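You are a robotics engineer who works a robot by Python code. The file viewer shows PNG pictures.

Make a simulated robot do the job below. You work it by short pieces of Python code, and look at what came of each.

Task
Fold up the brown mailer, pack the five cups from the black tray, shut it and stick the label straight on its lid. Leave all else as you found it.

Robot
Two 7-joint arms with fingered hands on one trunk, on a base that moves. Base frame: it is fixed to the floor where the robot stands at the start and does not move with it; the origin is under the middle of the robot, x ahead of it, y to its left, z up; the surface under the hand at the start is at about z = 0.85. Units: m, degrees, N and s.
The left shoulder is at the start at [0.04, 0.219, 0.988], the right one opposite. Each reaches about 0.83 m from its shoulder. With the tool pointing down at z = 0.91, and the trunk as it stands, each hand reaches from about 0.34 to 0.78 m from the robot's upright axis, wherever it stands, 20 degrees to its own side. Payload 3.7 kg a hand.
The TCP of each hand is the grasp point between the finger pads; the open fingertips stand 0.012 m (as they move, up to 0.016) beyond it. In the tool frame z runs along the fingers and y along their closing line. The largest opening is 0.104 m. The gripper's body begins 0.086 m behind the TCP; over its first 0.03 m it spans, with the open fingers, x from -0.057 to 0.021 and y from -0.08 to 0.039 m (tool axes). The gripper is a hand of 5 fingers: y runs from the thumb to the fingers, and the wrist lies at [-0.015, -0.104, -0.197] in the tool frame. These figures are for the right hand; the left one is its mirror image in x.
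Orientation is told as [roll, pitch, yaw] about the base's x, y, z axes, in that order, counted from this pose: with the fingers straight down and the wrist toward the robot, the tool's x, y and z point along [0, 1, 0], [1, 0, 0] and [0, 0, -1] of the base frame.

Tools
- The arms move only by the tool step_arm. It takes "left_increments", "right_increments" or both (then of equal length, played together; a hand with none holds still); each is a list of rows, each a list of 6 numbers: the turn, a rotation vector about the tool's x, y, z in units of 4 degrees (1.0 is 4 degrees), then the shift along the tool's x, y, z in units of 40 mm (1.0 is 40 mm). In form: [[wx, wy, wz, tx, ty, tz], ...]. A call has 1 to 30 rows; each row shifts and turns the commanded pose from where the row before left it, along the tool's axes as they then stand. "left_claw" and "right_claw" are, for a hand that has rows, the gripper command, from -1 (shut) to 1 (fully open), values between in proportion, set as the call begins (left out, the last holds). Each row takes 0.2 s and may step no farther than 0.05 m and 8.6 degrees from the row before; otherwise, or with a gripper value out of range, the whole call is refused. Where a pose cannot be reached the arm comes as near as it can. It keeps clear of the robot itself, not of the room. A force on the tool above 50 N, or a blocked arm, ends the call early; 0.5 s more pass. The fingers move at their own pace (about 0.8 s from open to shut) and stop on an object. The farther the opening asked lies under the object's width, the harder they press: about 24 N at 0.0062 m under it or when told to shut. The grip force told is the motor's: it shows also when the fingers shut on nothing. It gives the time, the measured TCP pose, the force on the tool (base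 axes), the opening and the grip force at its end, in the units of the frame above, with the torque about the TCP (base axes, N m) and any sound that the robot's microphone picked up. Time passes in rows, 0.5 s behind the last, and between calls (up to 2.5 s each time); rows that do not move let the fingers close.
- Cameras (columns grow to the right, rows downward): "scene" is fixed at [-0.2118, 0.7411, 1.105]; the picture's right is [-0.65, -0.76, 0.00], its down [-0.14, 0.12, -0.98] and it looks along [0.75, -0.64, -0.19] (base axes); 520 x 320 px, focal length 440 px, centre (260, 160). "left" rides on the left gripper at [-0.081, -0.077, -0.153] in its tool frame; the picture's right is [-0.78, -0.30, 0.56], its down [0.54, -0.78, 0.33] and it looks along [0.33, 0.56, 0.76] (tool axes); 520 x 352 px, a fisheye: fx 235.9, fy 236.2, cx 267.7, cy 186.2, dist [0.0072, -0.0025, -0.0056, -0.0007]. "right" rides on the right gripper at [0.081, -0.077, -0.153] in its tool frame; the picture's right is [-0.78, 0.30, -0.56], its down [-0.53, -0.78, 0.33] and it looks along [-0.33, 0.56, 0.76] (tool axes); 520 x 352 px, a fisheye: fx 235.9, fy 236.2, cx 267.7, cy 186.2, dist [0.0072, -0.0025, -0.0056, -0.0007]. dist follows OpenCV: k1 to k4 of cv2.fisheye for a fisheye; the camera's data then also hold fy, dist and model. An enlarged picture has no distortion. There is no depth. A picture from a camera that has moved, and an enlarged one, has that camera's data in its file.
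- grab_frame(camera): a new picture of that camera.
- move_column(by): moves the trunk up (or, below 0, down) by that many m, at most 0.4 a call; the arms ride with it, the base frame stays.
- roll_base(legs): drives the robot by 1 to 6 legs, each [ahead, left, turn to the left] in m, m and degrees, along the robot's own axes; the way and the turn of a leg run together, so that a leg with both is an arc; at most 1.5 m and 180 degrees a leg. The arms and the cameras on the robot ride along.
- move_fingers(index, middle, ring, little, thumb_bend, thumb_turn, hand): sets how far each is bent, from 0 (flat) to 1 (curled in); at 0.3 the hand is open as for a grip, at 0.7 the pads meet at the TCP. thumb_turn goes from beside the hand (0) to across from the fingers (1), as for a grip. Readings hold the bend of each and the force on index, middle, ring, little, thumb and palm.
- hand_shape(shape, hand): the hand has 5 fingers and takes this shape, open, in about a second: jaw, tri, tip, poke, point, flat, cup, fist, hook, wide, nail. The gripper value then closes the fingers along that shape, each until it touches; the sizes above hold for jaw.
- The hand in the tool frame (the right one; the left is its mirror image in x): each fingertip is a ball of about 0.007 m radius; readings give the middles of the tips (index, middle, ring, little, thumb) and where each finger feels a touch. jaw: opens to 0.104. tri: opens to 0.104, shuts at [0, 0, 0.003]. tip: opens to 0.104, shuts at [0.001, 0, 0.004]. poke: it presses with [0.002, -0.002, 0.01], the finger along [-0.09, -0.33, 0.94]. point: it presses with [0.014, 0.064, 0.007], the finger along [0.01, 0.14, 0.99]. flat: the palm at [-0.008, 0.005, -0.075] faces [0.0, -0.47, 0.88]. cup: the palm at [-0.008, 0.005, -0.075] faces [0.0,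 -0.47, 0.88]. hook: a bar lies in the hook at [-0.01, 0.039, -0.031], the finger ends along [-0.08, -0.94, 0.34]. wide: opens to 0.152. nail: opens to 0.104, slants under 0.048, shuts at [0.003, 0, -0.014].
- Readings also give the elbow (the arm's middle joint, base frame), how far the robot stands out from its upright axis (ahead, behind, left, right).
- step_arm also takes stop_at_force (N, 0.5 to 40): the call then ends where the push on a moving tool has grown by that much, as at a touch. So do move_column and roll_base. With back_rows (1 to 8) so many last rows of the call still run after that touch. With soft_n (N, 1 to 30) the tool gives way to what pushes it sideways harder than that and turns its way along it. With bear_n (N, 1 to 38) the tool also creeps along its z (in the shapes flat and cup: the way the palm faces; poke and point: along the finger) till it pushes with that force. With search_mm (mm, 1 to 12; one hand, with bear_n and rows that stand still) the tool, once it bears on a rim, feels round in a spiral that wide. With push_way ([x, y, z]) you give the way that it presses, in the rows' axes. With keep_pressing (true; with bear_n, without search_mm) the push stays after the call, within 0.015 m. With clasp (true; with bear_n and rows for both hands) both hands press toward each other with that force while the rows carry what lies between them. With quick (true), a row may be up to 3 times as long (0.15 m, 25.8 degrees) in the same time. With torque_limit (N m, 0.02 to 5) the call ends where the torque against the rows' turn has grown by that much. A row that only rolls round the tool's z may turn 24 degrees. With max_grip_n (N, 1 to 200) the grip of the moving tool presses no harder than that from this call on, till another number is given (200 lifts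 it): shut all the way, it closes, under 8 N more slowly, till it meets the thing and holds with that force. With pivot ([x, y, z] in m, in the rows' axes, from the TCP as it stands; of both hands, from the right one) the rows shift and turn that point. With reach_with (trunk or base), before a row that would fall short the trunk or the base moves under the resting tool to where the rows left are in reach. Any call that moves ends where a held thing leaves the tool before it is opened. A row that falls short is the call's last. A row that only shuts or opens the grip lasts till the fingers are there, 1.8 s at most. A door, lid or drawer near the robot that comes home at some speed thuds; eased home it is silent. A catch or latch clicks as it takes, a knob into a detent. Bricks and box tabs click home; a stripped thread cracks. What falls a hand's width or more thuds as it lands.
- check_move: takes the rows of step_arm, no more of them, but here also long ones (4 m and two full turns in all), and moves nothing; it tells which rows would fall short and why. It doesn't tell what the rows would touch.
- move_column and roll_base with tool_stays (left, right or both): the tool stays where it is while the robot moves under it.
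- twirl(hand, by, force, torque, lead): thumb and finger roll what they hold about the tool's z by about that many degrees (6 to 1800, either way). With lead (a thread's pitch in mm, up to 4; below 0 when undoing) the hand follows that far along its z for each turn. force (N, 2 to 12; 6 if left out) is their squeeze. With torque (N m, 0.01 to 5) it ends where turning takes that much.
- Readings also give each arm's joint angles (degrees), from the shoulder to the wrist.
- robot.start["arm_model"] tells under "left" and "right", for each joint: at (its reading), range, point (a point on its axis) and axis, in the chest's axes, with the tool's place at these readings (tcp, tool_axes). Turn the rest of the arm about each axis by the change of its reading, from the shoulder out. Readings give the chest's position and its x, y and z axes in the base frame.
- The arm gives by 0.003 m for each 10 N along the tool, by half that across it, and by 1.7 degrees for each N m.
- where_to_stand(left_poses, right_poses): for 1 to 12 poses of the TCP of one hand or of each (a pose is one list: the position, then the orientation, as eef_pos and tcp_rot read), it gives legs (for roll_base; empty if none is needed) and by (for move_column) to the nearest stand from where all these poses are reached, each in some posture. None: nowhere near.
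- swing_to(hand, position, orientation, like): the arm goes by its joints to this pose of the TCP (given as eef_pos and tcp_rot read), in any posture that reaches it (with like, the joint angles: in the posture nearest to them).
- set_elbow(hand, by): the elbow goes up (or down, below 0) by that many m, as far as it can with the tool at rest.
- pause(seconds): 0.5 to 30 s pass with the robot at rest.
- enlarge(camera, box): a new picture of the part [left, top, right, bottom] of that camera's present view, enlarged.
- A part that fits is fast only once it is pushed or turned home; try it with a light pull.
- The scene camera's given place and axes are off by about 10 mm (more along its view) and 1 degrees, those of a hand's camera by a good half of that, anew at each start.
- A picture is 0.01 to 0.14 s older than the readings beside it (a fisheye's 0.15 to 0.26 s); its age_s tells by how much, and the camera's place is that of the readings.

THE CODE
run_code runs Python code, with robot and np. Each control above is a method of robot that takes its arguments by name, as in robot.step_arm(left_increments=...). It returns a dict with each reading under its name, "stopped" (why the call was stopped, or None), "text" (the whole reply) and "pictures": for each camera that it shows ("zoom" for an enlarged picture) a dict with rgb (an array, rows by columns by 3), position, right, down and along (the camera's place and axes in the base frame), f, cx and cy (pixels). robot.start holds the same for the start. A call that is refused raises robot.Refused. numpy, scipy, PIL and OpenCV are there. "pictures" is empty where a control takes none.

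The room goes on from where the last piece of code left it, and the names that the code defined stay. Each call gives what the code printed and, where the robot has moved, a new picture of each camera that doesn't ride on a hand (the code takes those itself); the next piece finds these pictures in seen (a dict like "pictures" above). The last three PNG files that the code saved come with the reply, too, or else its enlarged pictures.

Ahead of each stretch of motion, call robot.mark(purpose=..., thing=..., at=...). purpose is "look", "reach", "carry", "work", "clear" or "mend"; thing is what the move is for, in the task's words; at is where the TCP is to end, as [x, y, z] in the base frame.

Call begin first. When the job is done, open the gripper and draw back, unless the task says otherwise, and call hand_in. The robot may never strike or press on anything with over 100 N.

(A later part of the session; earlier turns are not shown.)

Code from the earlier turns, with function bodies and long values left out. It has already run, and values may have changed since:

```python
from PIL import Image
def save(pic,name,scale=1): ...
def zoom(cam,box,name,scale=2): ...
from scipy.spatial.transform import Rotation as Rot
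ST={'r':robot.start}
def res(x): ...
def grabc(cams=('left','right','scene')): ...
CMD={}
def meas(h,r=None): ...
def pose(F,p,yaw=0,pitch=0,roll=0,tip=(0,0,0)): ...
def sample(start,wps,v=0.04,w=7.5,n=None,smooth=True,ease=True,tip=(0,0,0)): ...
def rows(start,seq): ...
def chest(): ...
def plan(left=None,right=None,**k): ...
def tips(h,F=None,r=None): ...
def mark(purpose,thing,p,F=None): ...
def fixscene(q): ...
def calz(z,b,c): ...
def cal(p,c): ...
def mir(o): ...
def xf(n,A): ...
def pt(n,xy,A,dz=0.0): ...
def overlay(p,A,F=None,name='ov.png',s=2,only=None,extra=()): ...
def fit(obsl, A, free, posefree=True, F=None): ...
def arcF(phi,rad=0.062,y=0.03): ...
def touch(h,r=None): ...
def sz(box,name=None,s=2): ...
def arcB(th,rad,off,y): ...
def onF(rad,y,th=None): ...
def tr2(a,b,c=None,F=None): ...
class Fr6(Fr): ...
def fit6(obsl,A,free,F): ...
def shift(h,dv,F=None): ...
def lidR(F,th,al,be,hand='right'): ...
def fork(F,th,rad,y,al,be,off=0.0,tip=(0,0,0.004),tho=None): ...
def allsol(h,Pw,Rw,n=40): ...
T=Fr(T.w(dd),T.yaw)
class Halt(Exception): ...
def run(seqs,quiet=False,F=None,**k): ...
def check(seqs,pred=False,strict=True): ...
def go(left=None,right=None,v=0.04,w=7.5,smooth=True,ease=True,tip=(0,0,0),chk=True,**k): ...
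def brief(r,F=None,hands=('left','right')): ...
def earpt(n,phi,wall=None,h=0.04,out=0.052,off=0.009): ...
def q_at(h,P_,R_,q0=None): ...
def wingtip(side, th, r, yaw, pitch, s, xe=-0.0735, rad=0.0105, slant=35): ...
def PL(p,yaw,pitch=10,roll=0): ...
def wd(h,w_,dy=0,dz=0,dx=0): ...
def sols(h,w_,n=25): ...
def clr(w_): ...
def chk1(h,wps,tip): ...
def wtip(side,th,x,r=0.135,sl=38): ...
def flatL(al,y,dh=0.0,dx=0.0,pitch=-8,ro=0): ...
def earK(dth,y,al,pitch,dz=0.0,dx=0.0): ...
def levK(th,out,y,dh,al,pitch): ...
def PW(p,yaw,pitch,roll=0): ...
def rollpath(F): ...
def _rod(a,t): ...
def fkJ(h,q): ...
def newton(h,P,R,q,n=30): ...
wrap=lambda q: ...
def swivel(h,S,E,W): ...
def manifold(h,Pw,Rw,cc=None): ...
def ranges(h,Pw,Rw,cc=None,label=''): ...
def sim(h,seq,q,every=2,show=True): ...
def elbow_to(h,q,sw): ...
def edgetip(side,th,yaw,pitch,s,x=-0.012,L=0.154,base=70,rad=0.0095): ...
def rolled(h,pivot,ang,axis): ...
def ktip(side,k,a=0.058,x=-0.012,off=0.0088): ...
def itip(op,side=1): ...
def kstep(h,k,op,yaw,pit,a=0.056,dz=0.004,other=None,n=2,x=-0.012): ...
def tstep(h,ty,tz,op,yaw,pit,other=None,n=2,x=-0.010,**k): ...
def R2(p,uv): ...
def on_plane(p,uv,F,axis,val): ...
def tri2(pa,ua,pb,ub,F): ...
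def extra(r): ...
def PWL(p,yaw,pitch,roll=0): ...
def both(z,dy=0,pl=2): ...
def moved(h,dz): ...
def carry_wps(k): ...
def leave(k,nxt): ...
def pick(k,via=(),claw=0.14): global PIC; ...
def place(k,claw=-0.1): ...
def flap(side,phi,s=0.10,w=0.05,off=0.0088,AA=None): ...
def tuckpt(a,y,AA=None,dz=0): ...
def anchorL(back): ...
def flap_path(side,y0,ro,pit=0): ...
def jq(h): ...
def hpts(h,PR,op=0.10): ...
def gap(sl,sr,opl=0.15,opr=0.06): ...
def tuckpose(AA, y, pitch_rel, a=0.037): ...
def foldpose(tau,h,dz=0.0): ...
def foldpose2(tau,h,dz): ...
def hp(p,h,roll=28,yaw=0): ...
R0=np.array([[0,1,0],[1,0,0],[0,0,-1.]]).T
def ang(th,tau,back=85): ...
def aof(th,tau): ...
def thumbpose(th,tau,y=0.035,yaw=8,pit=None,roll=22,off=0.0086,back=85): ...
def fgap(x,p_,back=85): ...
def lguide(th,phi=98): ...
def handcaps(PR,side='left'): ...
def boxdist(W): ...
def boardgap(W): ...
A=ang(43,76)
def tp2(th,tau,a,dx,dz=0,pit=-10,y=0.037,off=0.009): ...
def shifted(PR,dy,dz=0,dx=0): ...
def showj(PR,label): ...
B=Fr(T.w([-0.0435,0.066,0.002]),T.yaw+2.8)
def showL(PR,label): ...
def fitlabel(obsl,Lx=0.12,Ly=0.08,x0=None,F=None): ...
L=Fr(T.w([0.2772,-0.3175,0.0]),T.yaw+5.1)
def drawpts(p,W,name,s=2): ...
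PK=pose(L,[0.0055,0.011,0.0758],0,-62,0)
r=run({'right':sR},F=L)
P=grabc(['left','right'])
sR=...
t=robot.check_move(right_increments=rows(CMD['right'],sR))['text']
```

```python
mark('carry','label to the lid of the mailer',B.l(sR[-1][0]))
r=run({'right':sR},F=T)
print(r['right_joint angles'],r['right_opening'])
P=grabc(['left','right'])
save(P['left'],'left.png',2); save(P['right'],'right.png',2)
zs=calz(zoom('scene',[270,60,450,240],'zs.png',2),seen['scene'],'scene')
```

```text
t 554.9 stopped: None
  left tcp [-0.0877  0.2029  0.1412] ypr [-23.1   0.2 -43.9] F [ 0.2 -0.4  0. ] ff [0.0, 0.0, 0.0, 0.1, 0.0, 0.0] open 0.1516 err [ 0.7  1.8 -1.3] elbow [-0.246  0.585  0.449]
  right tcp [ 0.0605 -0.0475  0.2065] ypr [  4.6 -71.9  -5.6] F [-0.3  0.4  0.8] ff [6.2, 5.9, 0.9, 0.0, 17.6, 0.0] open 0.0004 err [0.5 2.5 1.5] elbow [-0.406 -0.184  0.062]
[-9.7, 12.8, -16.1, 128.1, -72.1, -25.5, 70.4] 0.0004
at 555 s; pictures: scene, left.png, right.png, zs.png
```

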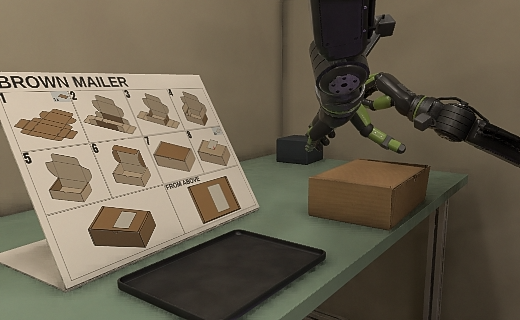

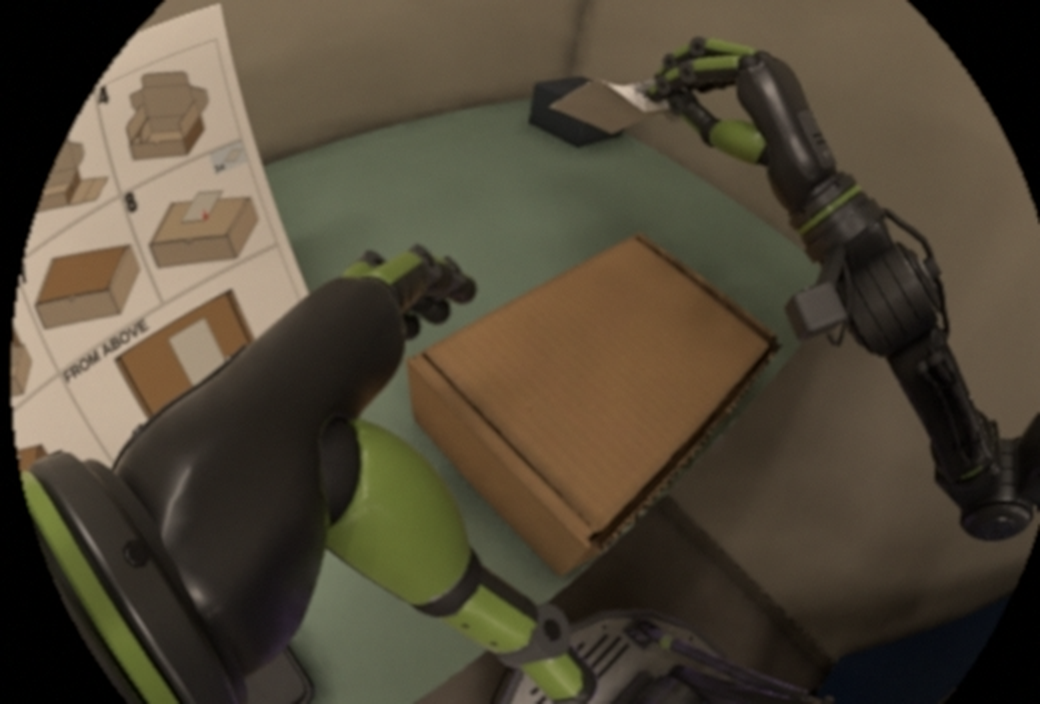

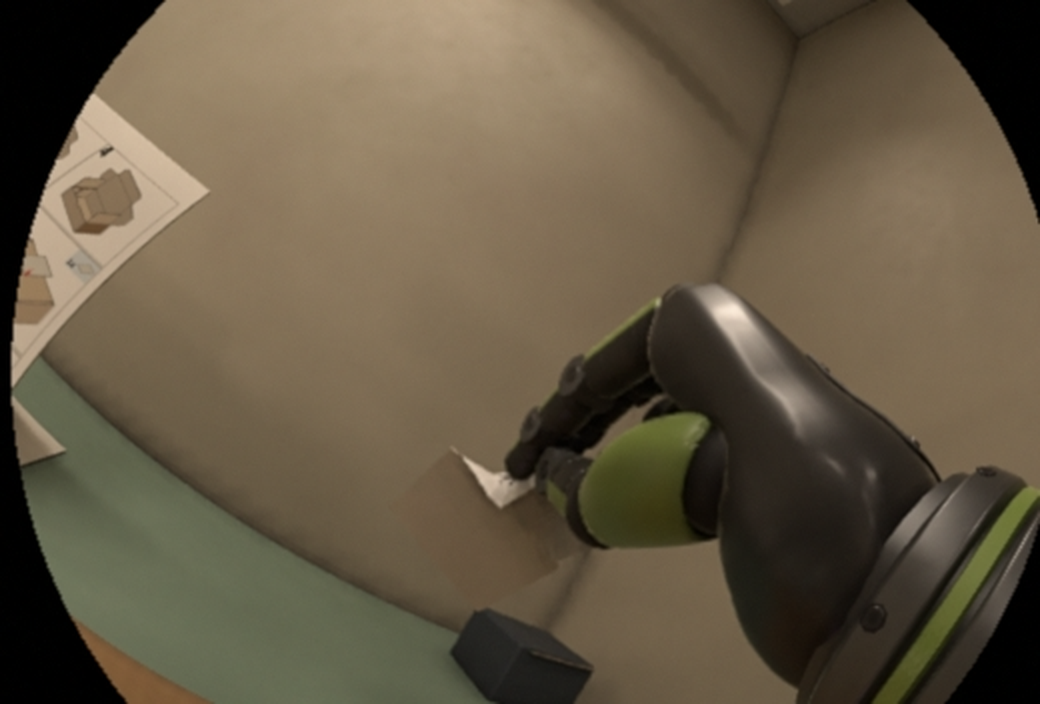

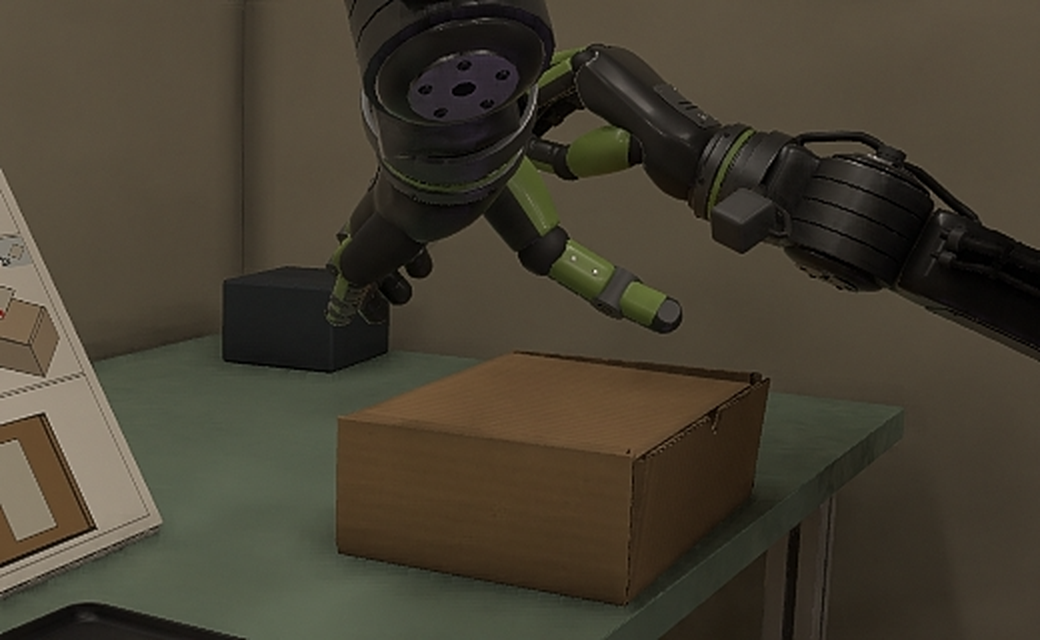

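```python
r=ST['r']; print(r['right_fingertips'],r['right_touch'],r['right_bend'])
P=grabc(['left','right'])
zr=calz(zoom('right',[185,200,305,320],'zr.png',2),P['right'],'right')
zl=calz(zoom('left',[265,10,385,90],'zl.png',2),P['left'],'left')
def bright(p,name,g=1.8):
    im=Image.fromarray(np.clip(p['rgb'].astype(float)*g,0,255).astype(np.uint8)); im.resize((im.width*2,im.height*2),Image.LANCZOS).save(name)
bright(zr,'zr.png'); bright(zl,'zl.png')
```

```text
[[0.0065, -0.0019, 0.0009], [-0.0106, 0.0099, 0.0052], [-0.0273, -0.0013, -0.001], [-0.0422, 0.0043, -0.012], [-0.0029, 0.0047, -0.0021]] [[0.0013, -0.0016, -0.0004], [-0.0091, 0.0064, 0.0037], [-0.0235, -0.0014, 0.0024], None, [-0.0035, 0.0036, 0.0015]] [0.73, 0.67, 0.72, 0.71, 0.77, 1.0]
at 555 s; pictures: zr.png, zl.png
```

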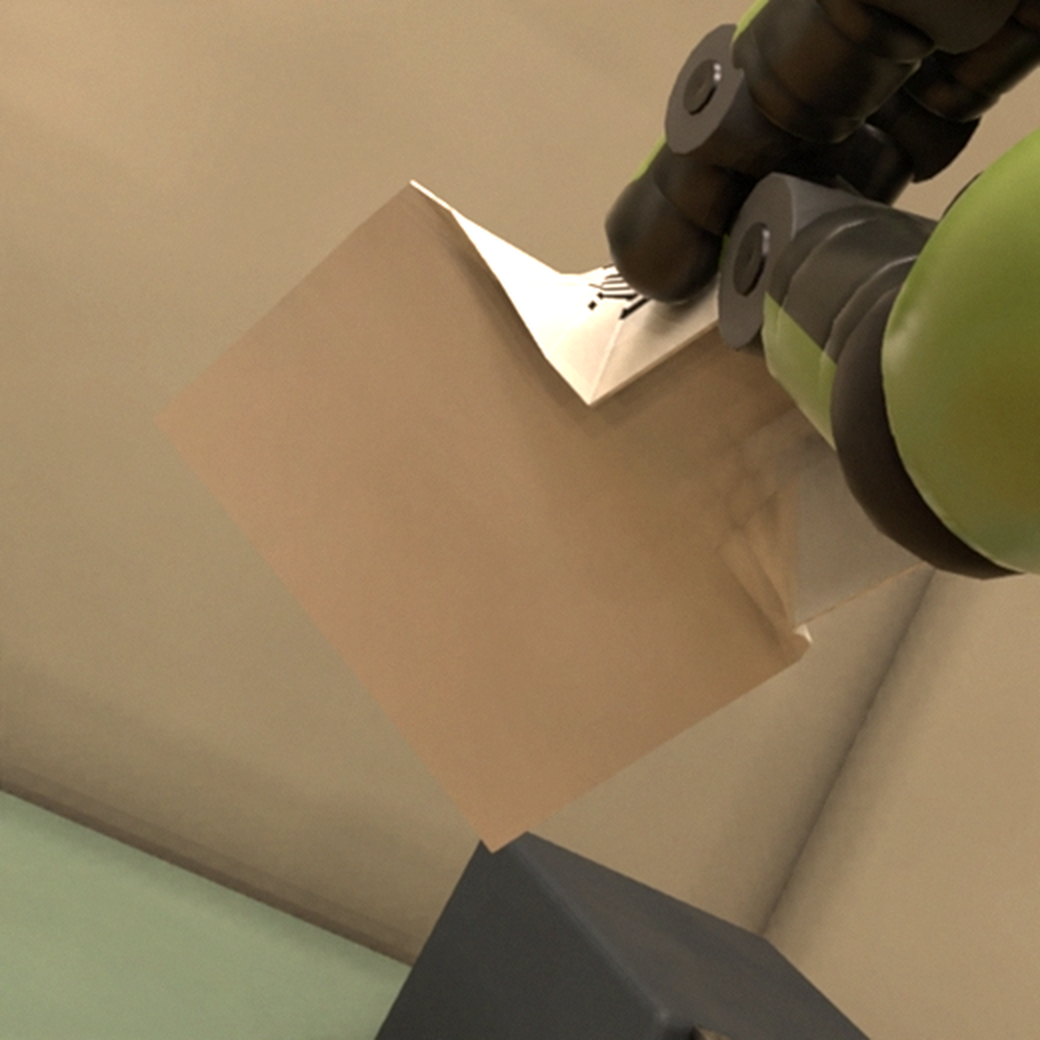

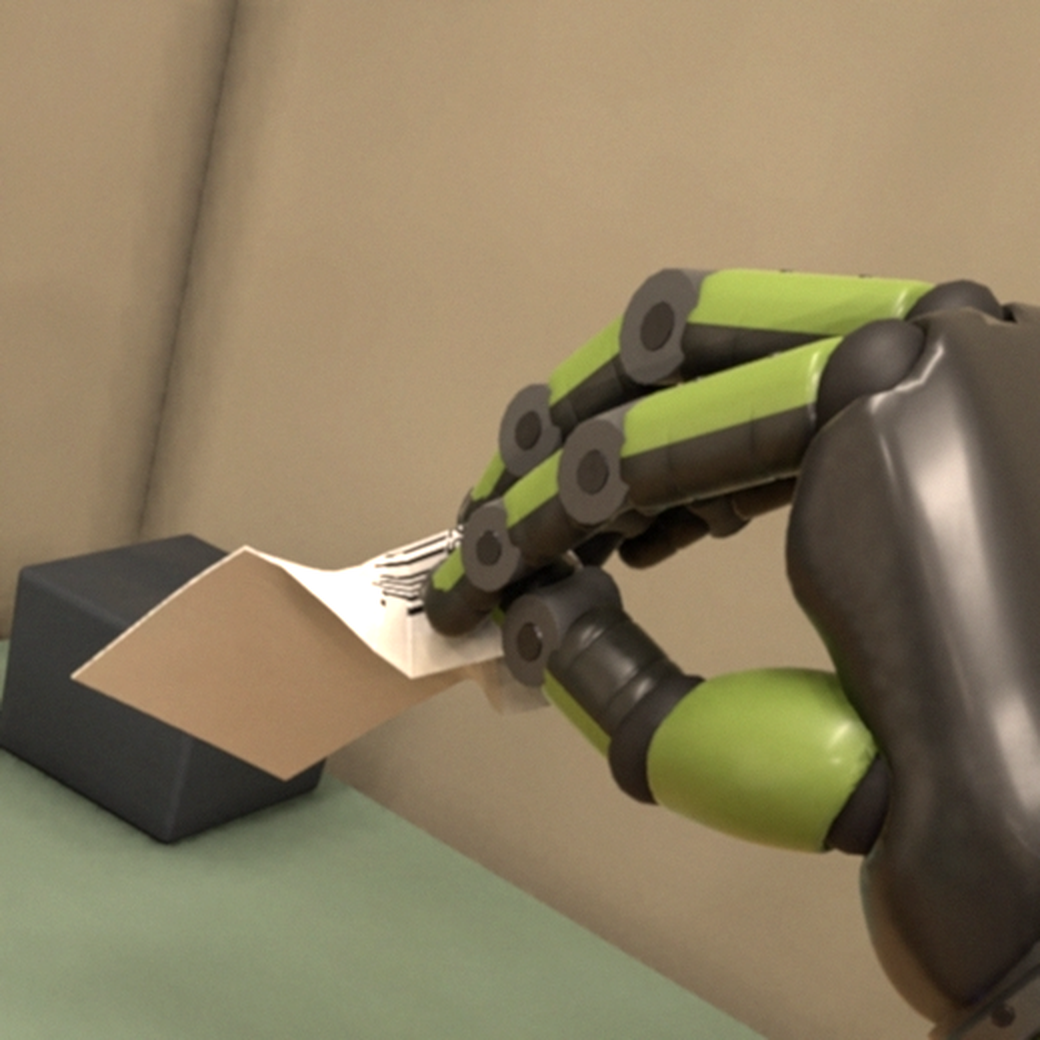

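```python
pts_={'farL':((155,420),(73,678)),'farR':((493,853),(287,779)),'midL':((412,182),(245,548)),'nearL':((590,404),(411,678)),'midR':((805,650),(468,682)),'nearR?':((795,628),(503,714))}
Pm,Rm=meas('right'); X={}
for k,(a,b) in pts_.items():
    p_,e=tri2(zr,a,zl,b,T); X[k]=p_; print(k,p_,e,'tool',np.round(Rm.T@(T.w(p_)-Pm),4))
print('far edge',np.linalg.norm(X['farL']-X['farR']),'left side',np.linalg.norm(X['farL']-X['midL']),np.linalg.norm(X['nearL']-X['midL']),'right side',np.linalg.norm(X['farR']-X['midR']))
u=X['farL']-X['midL']; u/=np.linalg.norm(u); v=X['farL']-X['farR']; v/=np.linalg.norm(v); print(u,v,u@v,np.cross(u,v))
print(tips('right',T))
```

```text
farL [ 0.1604 -0.0301  0.1535] 0.0011 tool [ 0.0203 -0.019   0.111 ]
farR [ 0.1368 -0.1011  0.1257] 0.0011 tool [-0.0501 -0.0545  0.0988]
midL [ 0.1132 -0.0309  0.1984] 0.0006 tool [0.0175 0.009  0.0523]
nearL [ 0.0719 -0.0497  0.1847] 0.0005 tool [-0.0014 -0.0172  0.0177]
midR [ 0.0872 -0.0993  0.1719] 0.001 tool [-0.0504 -0.0259  0.0373]
nearR? [ 0.0646 -0.082   0.175 ] 0.0007 tool [-0.0335 -0.0295  0.0144]
far edge 0.07981729135970475 left side 0.06514975057511732 0.04740063290716696 right side 0.06780737423024136
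[ 0.7245  0.0123 -0.6892] [0.2957 0.8895 0.3483] -0.014903626544133523 [ 0.6173 -0.4561  0.6408]
[[ 0.0608 -0.0411  0.2042]
 [ 0.0683 -0.058   0.2146]
 [ 0.0587 -0.0748  0.2064]
 [ 0.0498 -0.0893  0.2156]
 [ 0.0599 -0.0502  0.2117]]
at 555 s; pictures: none, as the robot has not moved
```

```python
LT={k:Rm.T@(T.w(p_)-Pm) for k,p_ in X.items()}
zl=calz(zoom('left',[195,105,400,300],'zl.png',2),P['left'],'left'); bright(zl,'zl.png',1.5)
```

```text
at 555 s; pictures: zl.png
```

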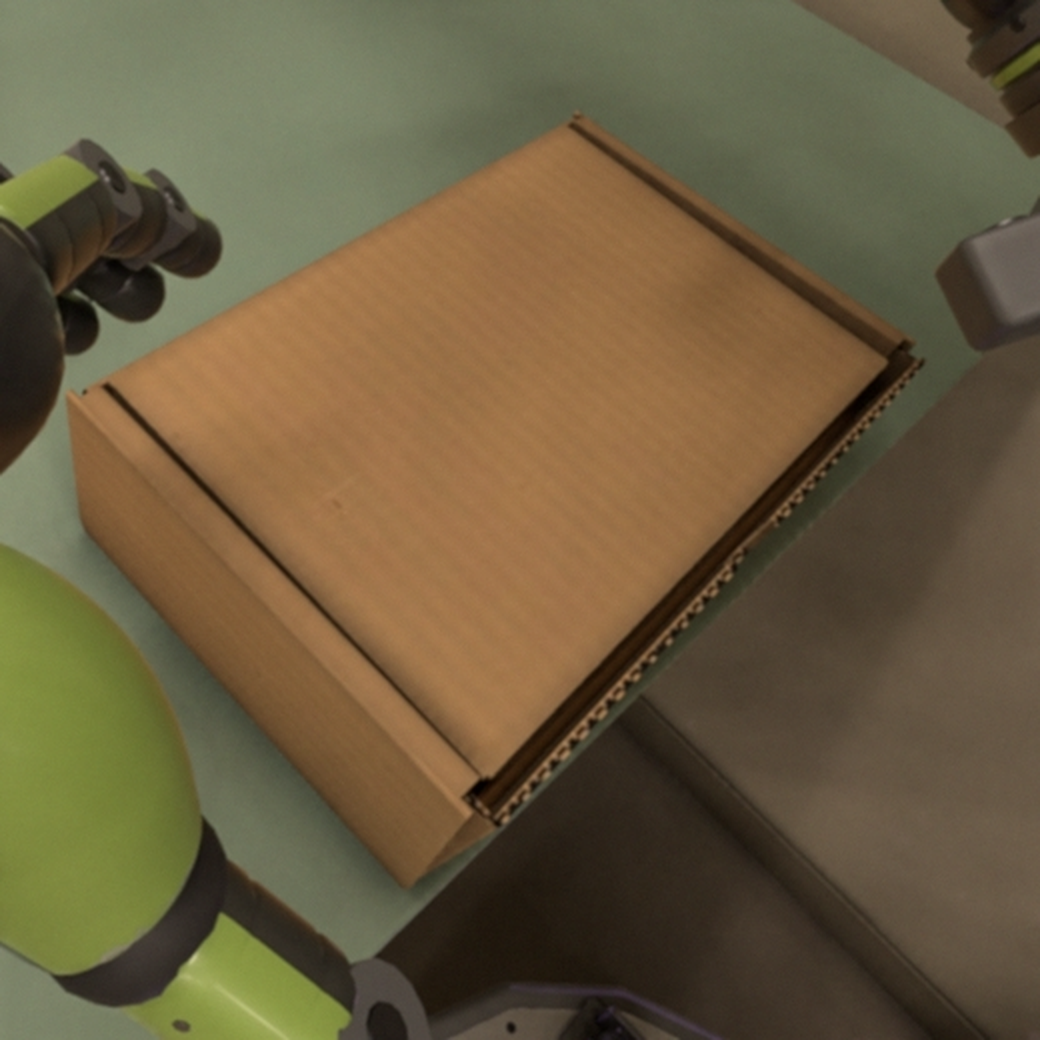

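```python
A=dict(A,front=85,back=91,lid=91,tuck=90,dustL=90,dustR=90)
obs=[(zl,(67,393),'outL',(0.0785,0.1955),-0.0016),(zl,(464,800),'outL',(-0.0785,0.1955),-0.0016),(zl,(409,889),'base',(-0.0785,0.1228),-0.0016),(zl,(82,526),'base',(0.0785,0.1228),-0.0016),(zl,(577,114),'outR',(0.0785,0.1955*-1),-0.0016),(zl,(915,345),'outR',(-0.0785,-0.1955),-0.0016),(zl,(923,362),'front',(-0.151,-0.1187),0),(zl,(497,824),'front',(-0.151,0.1187),0),(zl,(888,361),'lid',(0.3025,-0.111),-0.0016),(zl,(491,780),'lid',(0.3025,0.111),-0.0016),(zl,(108,384),'lid',(0.1505,0.111),-0.0016)]
G,AA=fit(obs,A,['front','back','lid']); G6,AA6=fit6(obs,A,['front','back','lid'],G)
B=G; A=AA
print('lid top',pt('lid',(0.1505,0),A,-0.0016),pt('lid',(0.3025,0),A,-0.0016))
def labframe(LT):
    v=LT['farL']-LT['farR']; v/=np.linalg.norm(v); u=(LT['farL']-LT['midL'])+(LT['farR']-LT['midR']); u-=v*(u@v); u/=np.linalg.norm(u)
    return (LT['farL']+LT['farR'])/2,np.c_[u,v,np.cross(u,v)]
def handfor(LT,p,gam,yaw=0):
    e,M=labframe(LT); Rw=B.R@Rot.from_euler('ZY',[yaw,gam],degrees=True).as_matrix(); Rh=Rw@M.T
    return B.w(p)-Rh@e,Rh
def ypr(R_,F=None): return np.round(Rot.from_matrix((F or B).R.T@R_@R0.T).as_euler('ZYX',degrees=True),1)
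for gam in (25,30,35,40):
    PR=handfor(LT,[0.0585,-0.02,0.0765],gam); cp=handcaps(PR,'right')
    print(gam,'tcp',np.round(B.l(PR[0]),3),'tool z',np.round(B.R.T@PR[1][:,2],2),'tool y',np.round(B.R.T@PR[1][:,1],2),'wrist T',np.round(T.l(PR[0]+PR[1]@np.array([-0.015,-0.104,-0.197])),3),{k:np.round(B.l(PR[0]+PR[1]@x),3).tolist() for k,x in LT.items() if k[:3]!='far'})
    ranges('right',*PR)
    print('   ',robot.check_move(right_increments=rows(CMD['right'],sample(CMD['right'],[(PR[0]+[0,0,0.04],PR[1]),PR])))['text'].split('\n')[0][:160])
for yw in (-90,-80):
    showL(pose(B,[0.04,-0.02,0.09],yw,0,3),'press')
```

```text
origin in T [-0.0424  0.0657  0.002 ] yaw in T 3.61 {'front': 83.8, 'back': 92.0, 'lid': 90.5} res [0.9 2.8 1.7 1.  2.4 2.9 2.9 0.1 1.3 1.1 1.5]
origin in T [-0.0417  0.0648 -0.0011] ypr in T [ 3.6 -0.   0.4] {'front': 83.4, 'back': 92.1, 'lid': 89.6} res [0.7 2.  1.7 1.4 0.7 1.2 0.5 0.5 0.8 0.6 1.5]
lid top [0.0746 0.     0.0767] [-0.0773  0.      0.0701]
25 tcp [-0.049 -0.007  0.106] tool z [ 0.99  0.15 -0.03] tool y [-0.04  0.44  0.89] wrist T [-0.273 -0.045  0.029] {'midL': [-0.0, 0.021, 0.105], 'nearL': [-0.03, -0.013, 0.091], 'midR': [-0.003, -0.057, 0.104], 'nearR?': [-0.028, -0.047, 0.094]}
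 wrist [-0.273 -0.046  0.028] F+ [-32,-32] | F- [-32,-32] | N+ [-107,43] | N- [-107,-12] [14,17] [43,43]
    every row is in reach
30 tcp [-0.046 -0.007  0.116] tool z [ 0.98  0.15 -0.12] tool y [0.04 0.44 0.89] wrist T [-0.276 -0.046  0.055] {'midL': [0.003, 0.021, 0.11], 'nearL': [-0.029, -0.013, 0.099], 'midR': [-0.001, -0.057, 0.11], 'nearR?': [-0.026, -0.047, 0.102]}
 wrist [-0.276 -0.046  0.054] F+ [-32,-29] | F- [-32,-29] | N+ [-109,44] | N- [-109,-7] [14,14] [34,44]
    every row is in reach
35 tcp [-0.042 -0.007  0.125] tool z [ 0.97  0.15 -0.21] tool y [0.12 0.44 0.89] wrist T [-0.277 -0.046  0.081] {'midL': [0.006, 0.021, 0.115], 'nearL': [-0.027, -0.013, 0.106], 'midR': [0.002, -0.057, 0.115], 'nearR?': [-0.024, -0.047, 0.109]}
 wrist [-0.277 -0.046  0.08 ] F+ [-33,-27] | F- [-33,-27] | N+ [-109,45] | N- [-109,-3] [26,45]
    every row is in reach
40 tcp [-0.037 -0.007  0.133] tool z [ 0.95  0.15 -0.29] tool y [0.19 0.44 0.87] wrist T [-0.276 -0.046  0.107] {'midL': [0.009, 0.021, 0.119], 'nearL': [-0.024, -0.013, 0.113], 'midR': [0.006, -0.057, 0.119], 'nearR?': [-0.021, -0.047, 0.116]}
 wrist [-0.276 -0.046  0.107] F+ [-33,-27] | F- [-33,-27] | N+ [-106,41] | N- [-106,1] [16,41]
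    every row is in reach
press wrist [-0.003  0.153  0.29 ] N+ [-149,8] | N- [-139,8]
     N+ -106 [  94.   15. -110.   93.  -77.   34.  159.] elb [-0.1   0.41  0.39]
     N+ -76 [ 72.  18. -82.  93. -98.  57. 160.] elb [-0.12  0.42  0.28]
     N+ -49 [  54.   11.  -58.   93. -113.   76.  154.] elb [-0.15  0.39  0.2 ]
     N- -106 [  94.   15. -110.   93.  103.  -34.  -21.] elb [-0.1   0.41  0.39]
     N- -76 [ 72.  18. -82.  93.  82. -57. -20.] elb [-0.12  0.42  0.28]
     N- -49 [ 54.  11. -58.  93.  67. -76. -26.] elb [-0.15  0.39  0.2 ]
press wrist [-0.021  0.151  0.29 ] N+ [-150,-136] [-54,8] | N- [-150,8]
     N+ -46 [  51.   11.  -56.   97. -123.   78.  165.] elb [-0.16  0.38  0.18]
     N- -108 [  96.   15. -113.   97.   88.  -32.    2.] elb [-0.1   0.41  0.4 ]
     N- -77 [ 72.  19. -83.  97.  72. -56.  -4.] elb [-0.12  0.43  0.28]
     N- -46 [ 51.  11. -56.  97.  57. -78. -15.] elb [-0.16  0.38  0.18]
at 555 s; pictures: scene
```

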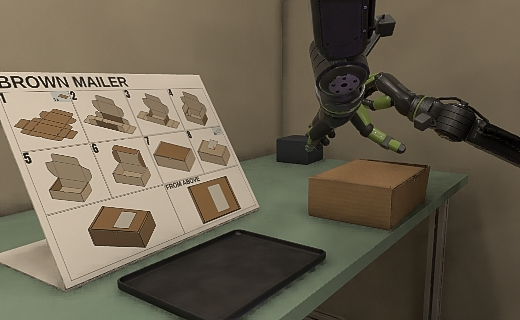

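```python
HL=pose(B,[0.06,0.085,0.155],-90,0,2)
o=manifold('left',*HL); c,Rc=chest(); q0=jq('left')
for sw in (-95,-75):
    qt=[x for x in o if x[0]=='N-' and abs(x[1]-sw)<4][0][2]; print(sw,np.round(qt),np.round(q0))
    for s in np.linspace(0,1,8):
        q=q0+(qt-q0)*s; p_,r_,pts,J=fkJ('left',q); PR=(Rc@p_+c,Rc@r_); cp=handcaps(PR,'left')
        print('   ',np.round(B.l(PR[0]),2),'elb',np.round(T.l(Rc@pts[3]+c),2),'box %.3f'%min(boxdist(W).min()-r2 for W,r2 in cp),'board %.2f'%min(boardgap(W).min()-r2 for W,r2 in cp),'ymin %.2f'%min(W[:,1].min()-r2 for W,r2 in cp),gap([PR],[CMD['right']],opr=0)[0][0])
sL=sample(CMD['left'],[HL],v=0.03,w=7); print(len(sL),robot.check_move(left_increments=rows(CMD['left'],sL))['text'].split('\n')[0][:200]); q=sim('left',sL,q0,every=3)
```

```text
-95 [  96.   33. -101.   99.  112.  -48.  -35.] [ 117.   54. -146.  128.    5.    1.  134.]
    [-0.04  0.14  0.14] elb [-0.25  0.59  0.45] box 0.027 board 0.16 ymin 0.10 0.166
    [0.01 0.14 0.14] elb [-0.23  0.58  0.44] box 0.045 board 0.13 ymin 0.10 0.197
    [0.06 0.14 0.14] elb [-0.21  0.56  0.44] box 0.065 board 0.10 ymin 0.09 0.218
    [0.08 0.14 0.13] elb [-0.2   0.55  0.43] box 0.071 board 0.08 ymin 0.08 0.217
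    [0.1  0.14 0.13] elb [-0.18  0.54  0.43] box 0.073 board 0.07 ymin 0.07 0.211
    [0.1  0.13 0.13] elb [-0.17  0.53  0.42] box 0.058 board 0.09 ymin 0.05 0.194
    [0.08 0.11 0.14] elb [-0.16  0.51  0.41] box 0.042 board 0.13 ymin 0.03 0.164
    [0.06 0.08 0.16] elb [-0.15  0.5   0.4 ] box 0.058 board 0.17 ymin -0.00 0.116
-75 [ 76.  33. -74.  99.  95. -66. -30.] [ 117.   54. -146.  128.    5.    1.  134.]
    [-0.04  0.14  0.14] elb [-0.25  0.59  0.45] box 0.027 board 0.16 ymin 0.10 0.166
    [0.02 0.13 0.14] elb [-0.23  0.58  0.44] box 0.053 board 0.13 ymin 0.09 0.196
    [0.07 0.12 0.14] elb [-0.21  0.56  0.42] box 0.050 board 0.10 ymin 0.07 0.2
    [0.1  0.12 0.14] elb [-0.19  0.55  0.4 ] box 0.052 board 0.08 ymin 0.06 0.197
    [0.11 0.12 0.14] elb [-0.18  0.54  0.38] box 0.058 board 0.08 ymin 0.05 0.19
    [0.1  0.11 0.14] elb [-0.16  0.52  0.36] box 0.065 board 0.09 ymin 0.03 0.175
    [0.09 0.1  0.14] elb [-0.16  0.51  0.34] box 0.048 board 0.13 ymin 0.01 0.153
    [0.06 0.08 0.16] elb [-0.15  0.5   0.31] box 0.058 board 0.17 ymin -0.00 0.116
12 every row is in reach
0 [ 118.   51. -145.  126.    5.    2.  134.] elb [-0.235  0.577  0.454] wr [-0.116  0.373  0.279] sw -122  
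3 [ 120.   41. -144.  118.   -1.   11.  129.] elb [-0.2    0.537  0.482] wr [-0.068  0.348  0.301] sw -127  
6 [ 121.   32. -142.  110.   -7.   19.  123.] elb [-0.175  0.496  0.501] wr [-0.028  0.315  0.324] sw -131  
9 [ 121.   24. -139.  102.  -14.   25.  115.] elb [-0.158  0.457  0.514] wr [0.003 0.278 0.345] sw -134  
11 [ 121.   20. -138.   99.  -18.   28.  111.] elb [-0.151  0.439  0.517] wr [0.014 0.259 0.355] sw -135
at 555 s; pictures: scene
```

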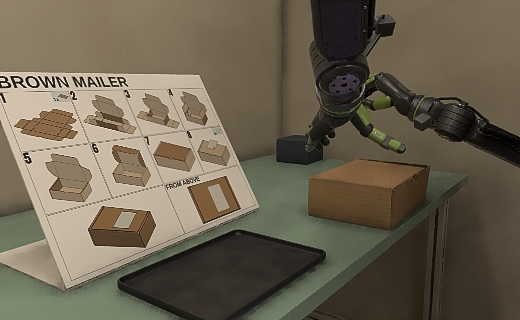

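```python
HR=handfor(LT,[0.056,-0.02,0.107],39)
sq=plan(left=[HL],right=[HR],v=0.025,w=6)
print(len(sq['left']),[float(g[0]) for g in gap(sq['left'],sq['right'],opl=0.06,opr=0)])
print([round(min(B.l(p_[0]+p_[1]@x)[2] for x in LT.values()),3) for p_ in sq['right']])
tst={'left':sq['left']+[pose(B,[0.05,0.02,0.13],-90,0,2),pose(B,[0.045,-0.02,0.085],-90,0,2)],'right':sq['right']+[handfor(LT,[0.0585,-0.02,0.075],39)]*2}
t=robot.check_move(**{h+'_increments':rows(CMD[h],s) for h,s in tst.items()})['text']; print(t[:100]); assert 'fall short' not in t
mark('carry','label to the lid of the mailer',B.l(HR[0]))
r=run(sq,F=B,left_claw=0.045/0.152*2-1)
print(r['right_joint angles'],r['left_joint angles'],r['right_fingertips'],T.l(np.array(r['right_elbow'])))
P=grabc(['left','right'])
save(P['left'],'left.png',2); save(P['right'],'right.png',2)
zs=calz(zoom('scene',[290,90,450,230],'zs.png',2),seen['scene'],'scene')
```

```text
14 [0.16, 0.16, 0.162, 0.167, 0.17, 0.154, 0.138, 0.124, 0.112, 0.103, 0.099, 0.099, 0.103, 0.106]
[np.float64(0.121), np.float64(0.12), np.float64(0.119), np.float64(0.118), np.float64(0.117), np.float64(0.116), np.float64(0.115), np.float64(0.113), np.float64(0.112), np.float64(0.111), np.float64(0.11), np.float64(0.109), np.float64(0.108), np.float64(0.107)]
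every row is in reach
left fingertips at the last pose, as now bent (base frame): [[0.366, -0.078, 0
t 558.8 stopped: None
  left tcp [0.0605 0.0836 0.1547] ypr [-89.9  -0.4   2.1] F [ 0.  -1.   0.4] ff [0.0, 0.1, 0.0, 0.1, 0.0, 0.0] open 0.0458 err [ 0.5 -1.4 -0.3] elbow [-0.151  0.441  0.521]
  right tcp [-0.0407 -0.0065  0.1602] ypr [ 67.8 -61.3 -55.2] F [-0.2 -0.4 -0.5] ff [5.2, 6.1, 1.1, 0.1, 18.3, 0.1] open 0.0004 err [ 0.2  0.2 -1.7] elbow [-0.475 -0.261  0.113]
[-25.2, 28.4, -35.3, 135.1, -112.0, -22.5, 88.8] [121.7, 20.4, -138.8, 99.4, -16.3, 27.5, 110.0] [[0.0065, -0.0019, 0.0009], [-0.0106, 0.0099, 0.0052], [-0.0275, -0.0021, -0.0004], [-0.0422, 0.0043, -0.012], [-0.0029, 0.0047, -0.0021]] [-0.4754 -0.2612  0.1128]
at 559 s; pictures: scene, left.png, right.png, zs.png
```

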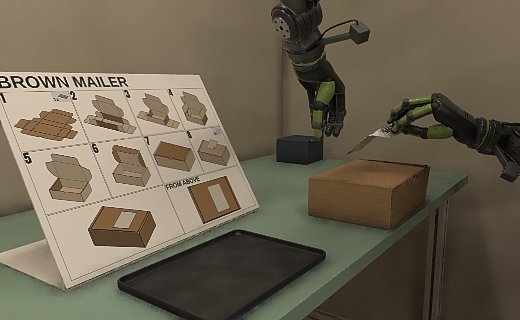

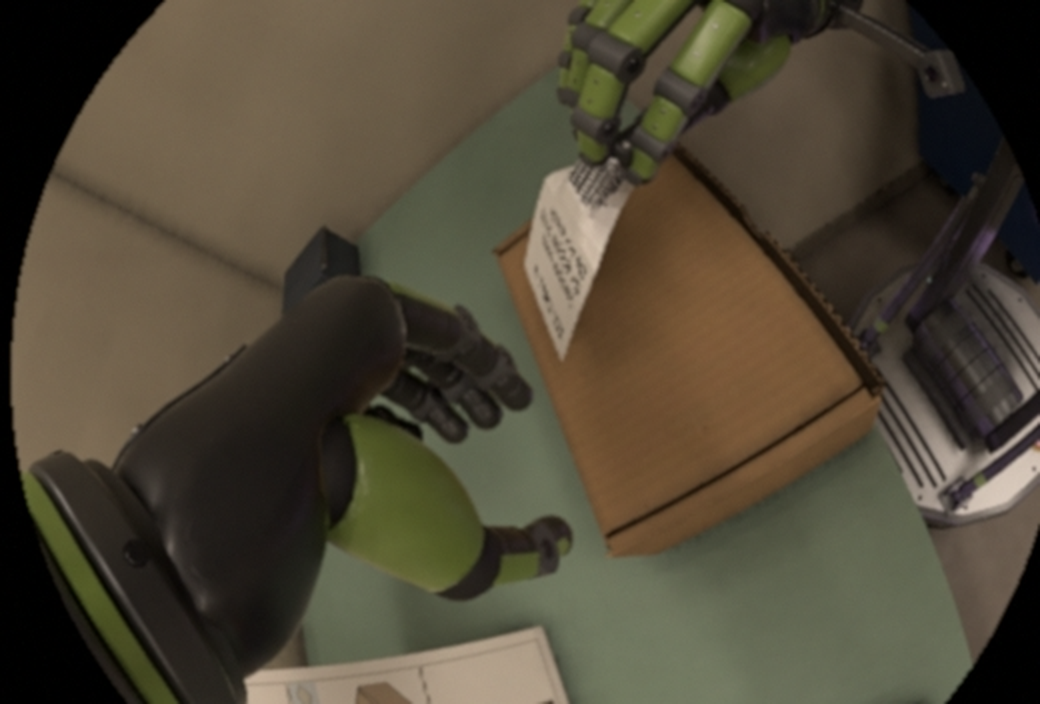

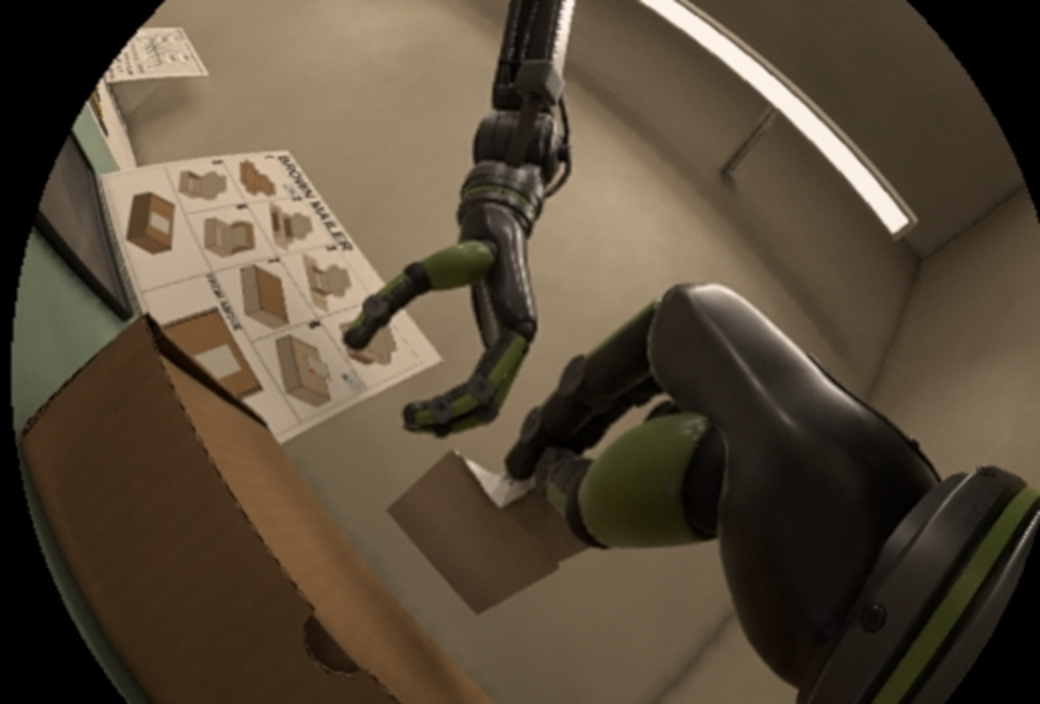

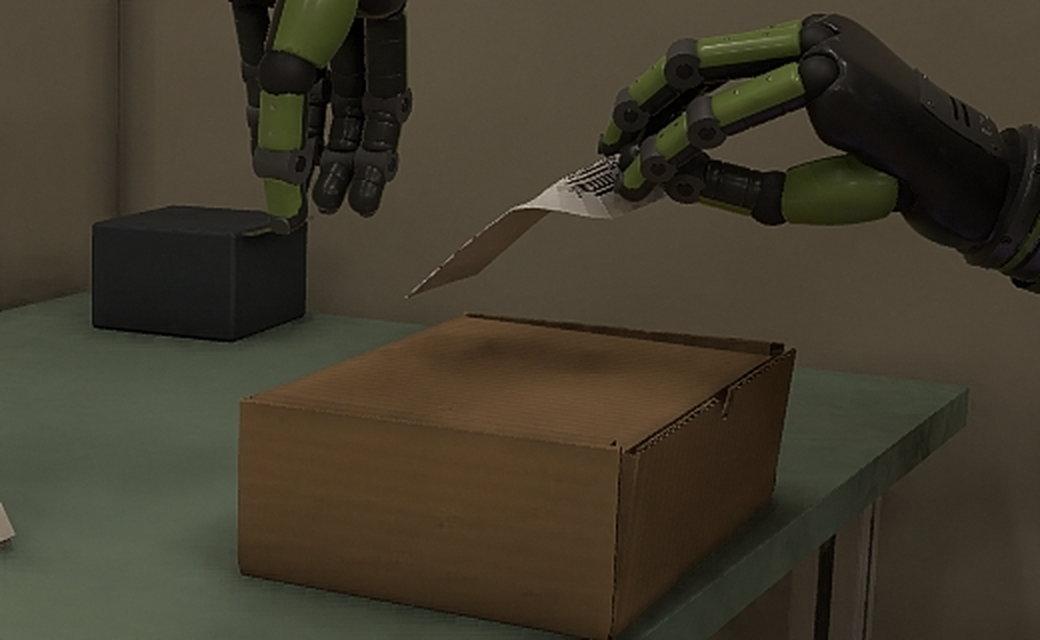

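```python
P=grabc(['left','right'])
zl=calz(zoom('left',[235,60,450,290],'zl.png',2),P['left'],'left'); bright(zl,'zl.png',1.5)
zr=calz(zoom('right',[120,190,310,352],'zr.png',2),P['right'],'right'); bright(zr,'zr.png',1.6)
zl2=calz(zoom('left',[240,70,350,190],'zl2.png',2),P['left'],'left'); bright(zl2,'zl2.png',1.5)
```

```text
at 559 s; pictures: zl.png, zr.png, zl2.png
```

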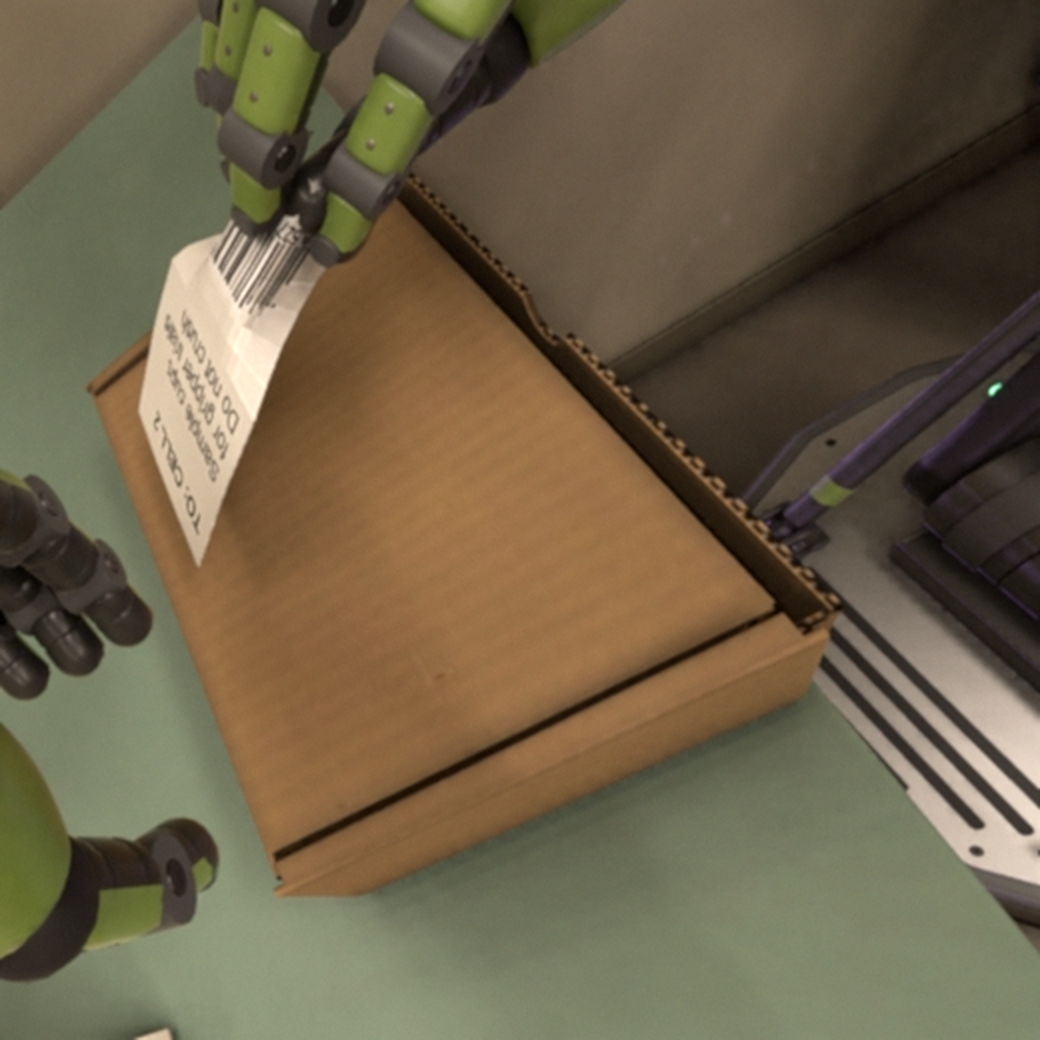

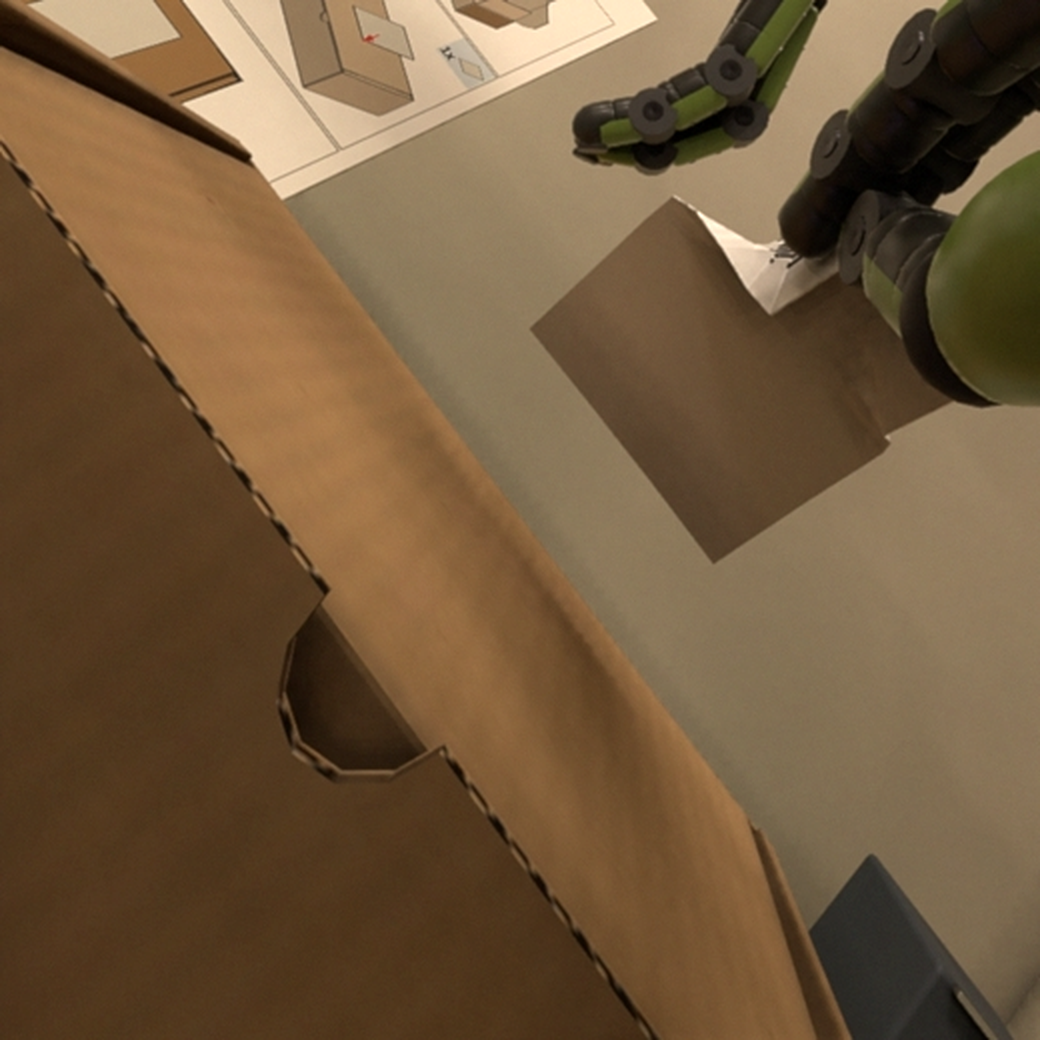

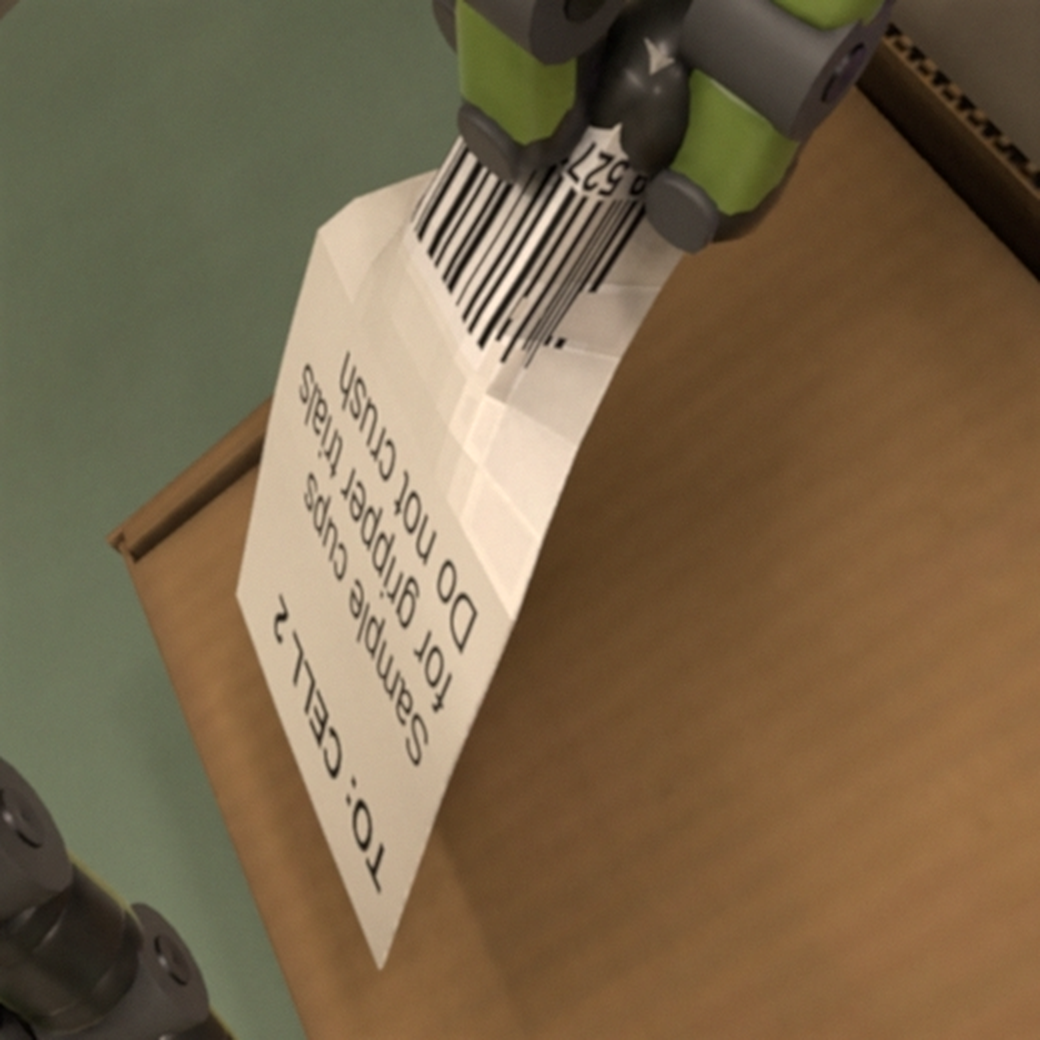

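```python
def line_dir(pa,ua,pb,ub):
    n1=np.cross(R2(pa,ua[0]),R2(pa,ua[1])); n2=np.cross(R2(pb,ub[0]),R2(pb,ub[1])); v=B.R.T@np.cross(n1,n2); v/=np.linalg.norm(v); v*=np.sign(v[1])
    return np.degrees(np.arctan2(-v[0],v[1])),np.degrees(np.arcsin(v[2]))
print('label yaw, tilt',line_dir(zl2,[(381,970),(237,596)],zr,[(530,328),(715,564)]))
print('box   yaw, tilt',line_dir(zl,[(274,862),(97,402)],zr,[(256,166),(750,820)]))
X={}
for k,a,b in [('farL',(381,970),(530,328)),('farR',(237,596),(715,564)),('midL',(514,621),(673,196)),('midR',(318,232),(890,441))]:
    X[k],e=tri2(zl2,a,zr,b,B); print(k,X[k],e)
print('box BL',tri2(zl,(275,864),zr,(252,160),B),'BR',tri2(zl,(96,398),zr,(752,824),B))
obs=[(zl,(274,892),'outL',(0.0785,0.1955),-0.0016),(zl,(808,635),'outL',(-0.0785,0.1955),-0.0016),(zl,(803,699),'base',(-0.0785,0.1228),-0.0016),(zl,(360,895),'base',(0.0785,0.1228),-0.0016),(zl,(86,386),'outR',(0.0785,-0.1955),-0.0016),(zl,(838,606),'front',(-0.151,0.1187),0),(zl,(775,606),'lid',(0.3025,0.111),-0.0016),(zl,(274,853),'lid',(0.1505,0.111),-0.0016),(zl,(98,399),'lid',(0.1505,-0.111),-0.0016),(zl,(569,337),'front',(-0.151,0.0125),0),(zl,(524,289),'front',(-0.151,-0.0125),0)]
G6,AA6=fit6(obs,A,['front','back','lid'],B); print(B.l(G6.o))
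print({k:np.round(G6.l(B.w(x)),4) for k,x in X.items()})
```

```text
label yaw, tilt (np.float64(-1.7844974108615843), np.float64(-0.22819543935503658))
box   yaw, tilt (np.float64(0.03883956074494586), np.float64(0.21623453931975892))
farL [0.051  0.0212 0.1044] 0.0009
farR [ 0.0486 -0.0574  0.1047] 0.0008
midL [0.0026 0.0225 0.1471] 0.0006
midR [-0.0002 -0.0538  0.1498] 0.0009
box BL (array([0.0788, 0.1109, 0.0734]), 0.0009) BR (array([ 0.0791, -0.1208,  0.0722]), 0.0007)
origin in T [-0.039   0.0619  0.0018] ypr in T [ 3.2  0.  -0.1] {'front': 83.4, 'back': 92.7, 'lid': 90.5} res [0.7 1.6 1.2 1.5 1.4 0.4 0.3 1.5 0.7 0.4 0.5]
[ 0.0031 -0.004  -0.0002]
{'farL': array([0.0476, 0.0254, 0.1047]), 'farR': array([ 0.0457, -0.0532,  0.1049]), 'midL': array([-0.0008,  0.0263,  0.1473]), 'midR': array([-0.0031, -0.05  ,  0.1499])}
at 559 s; pictures: none, as the robot has not moved
```

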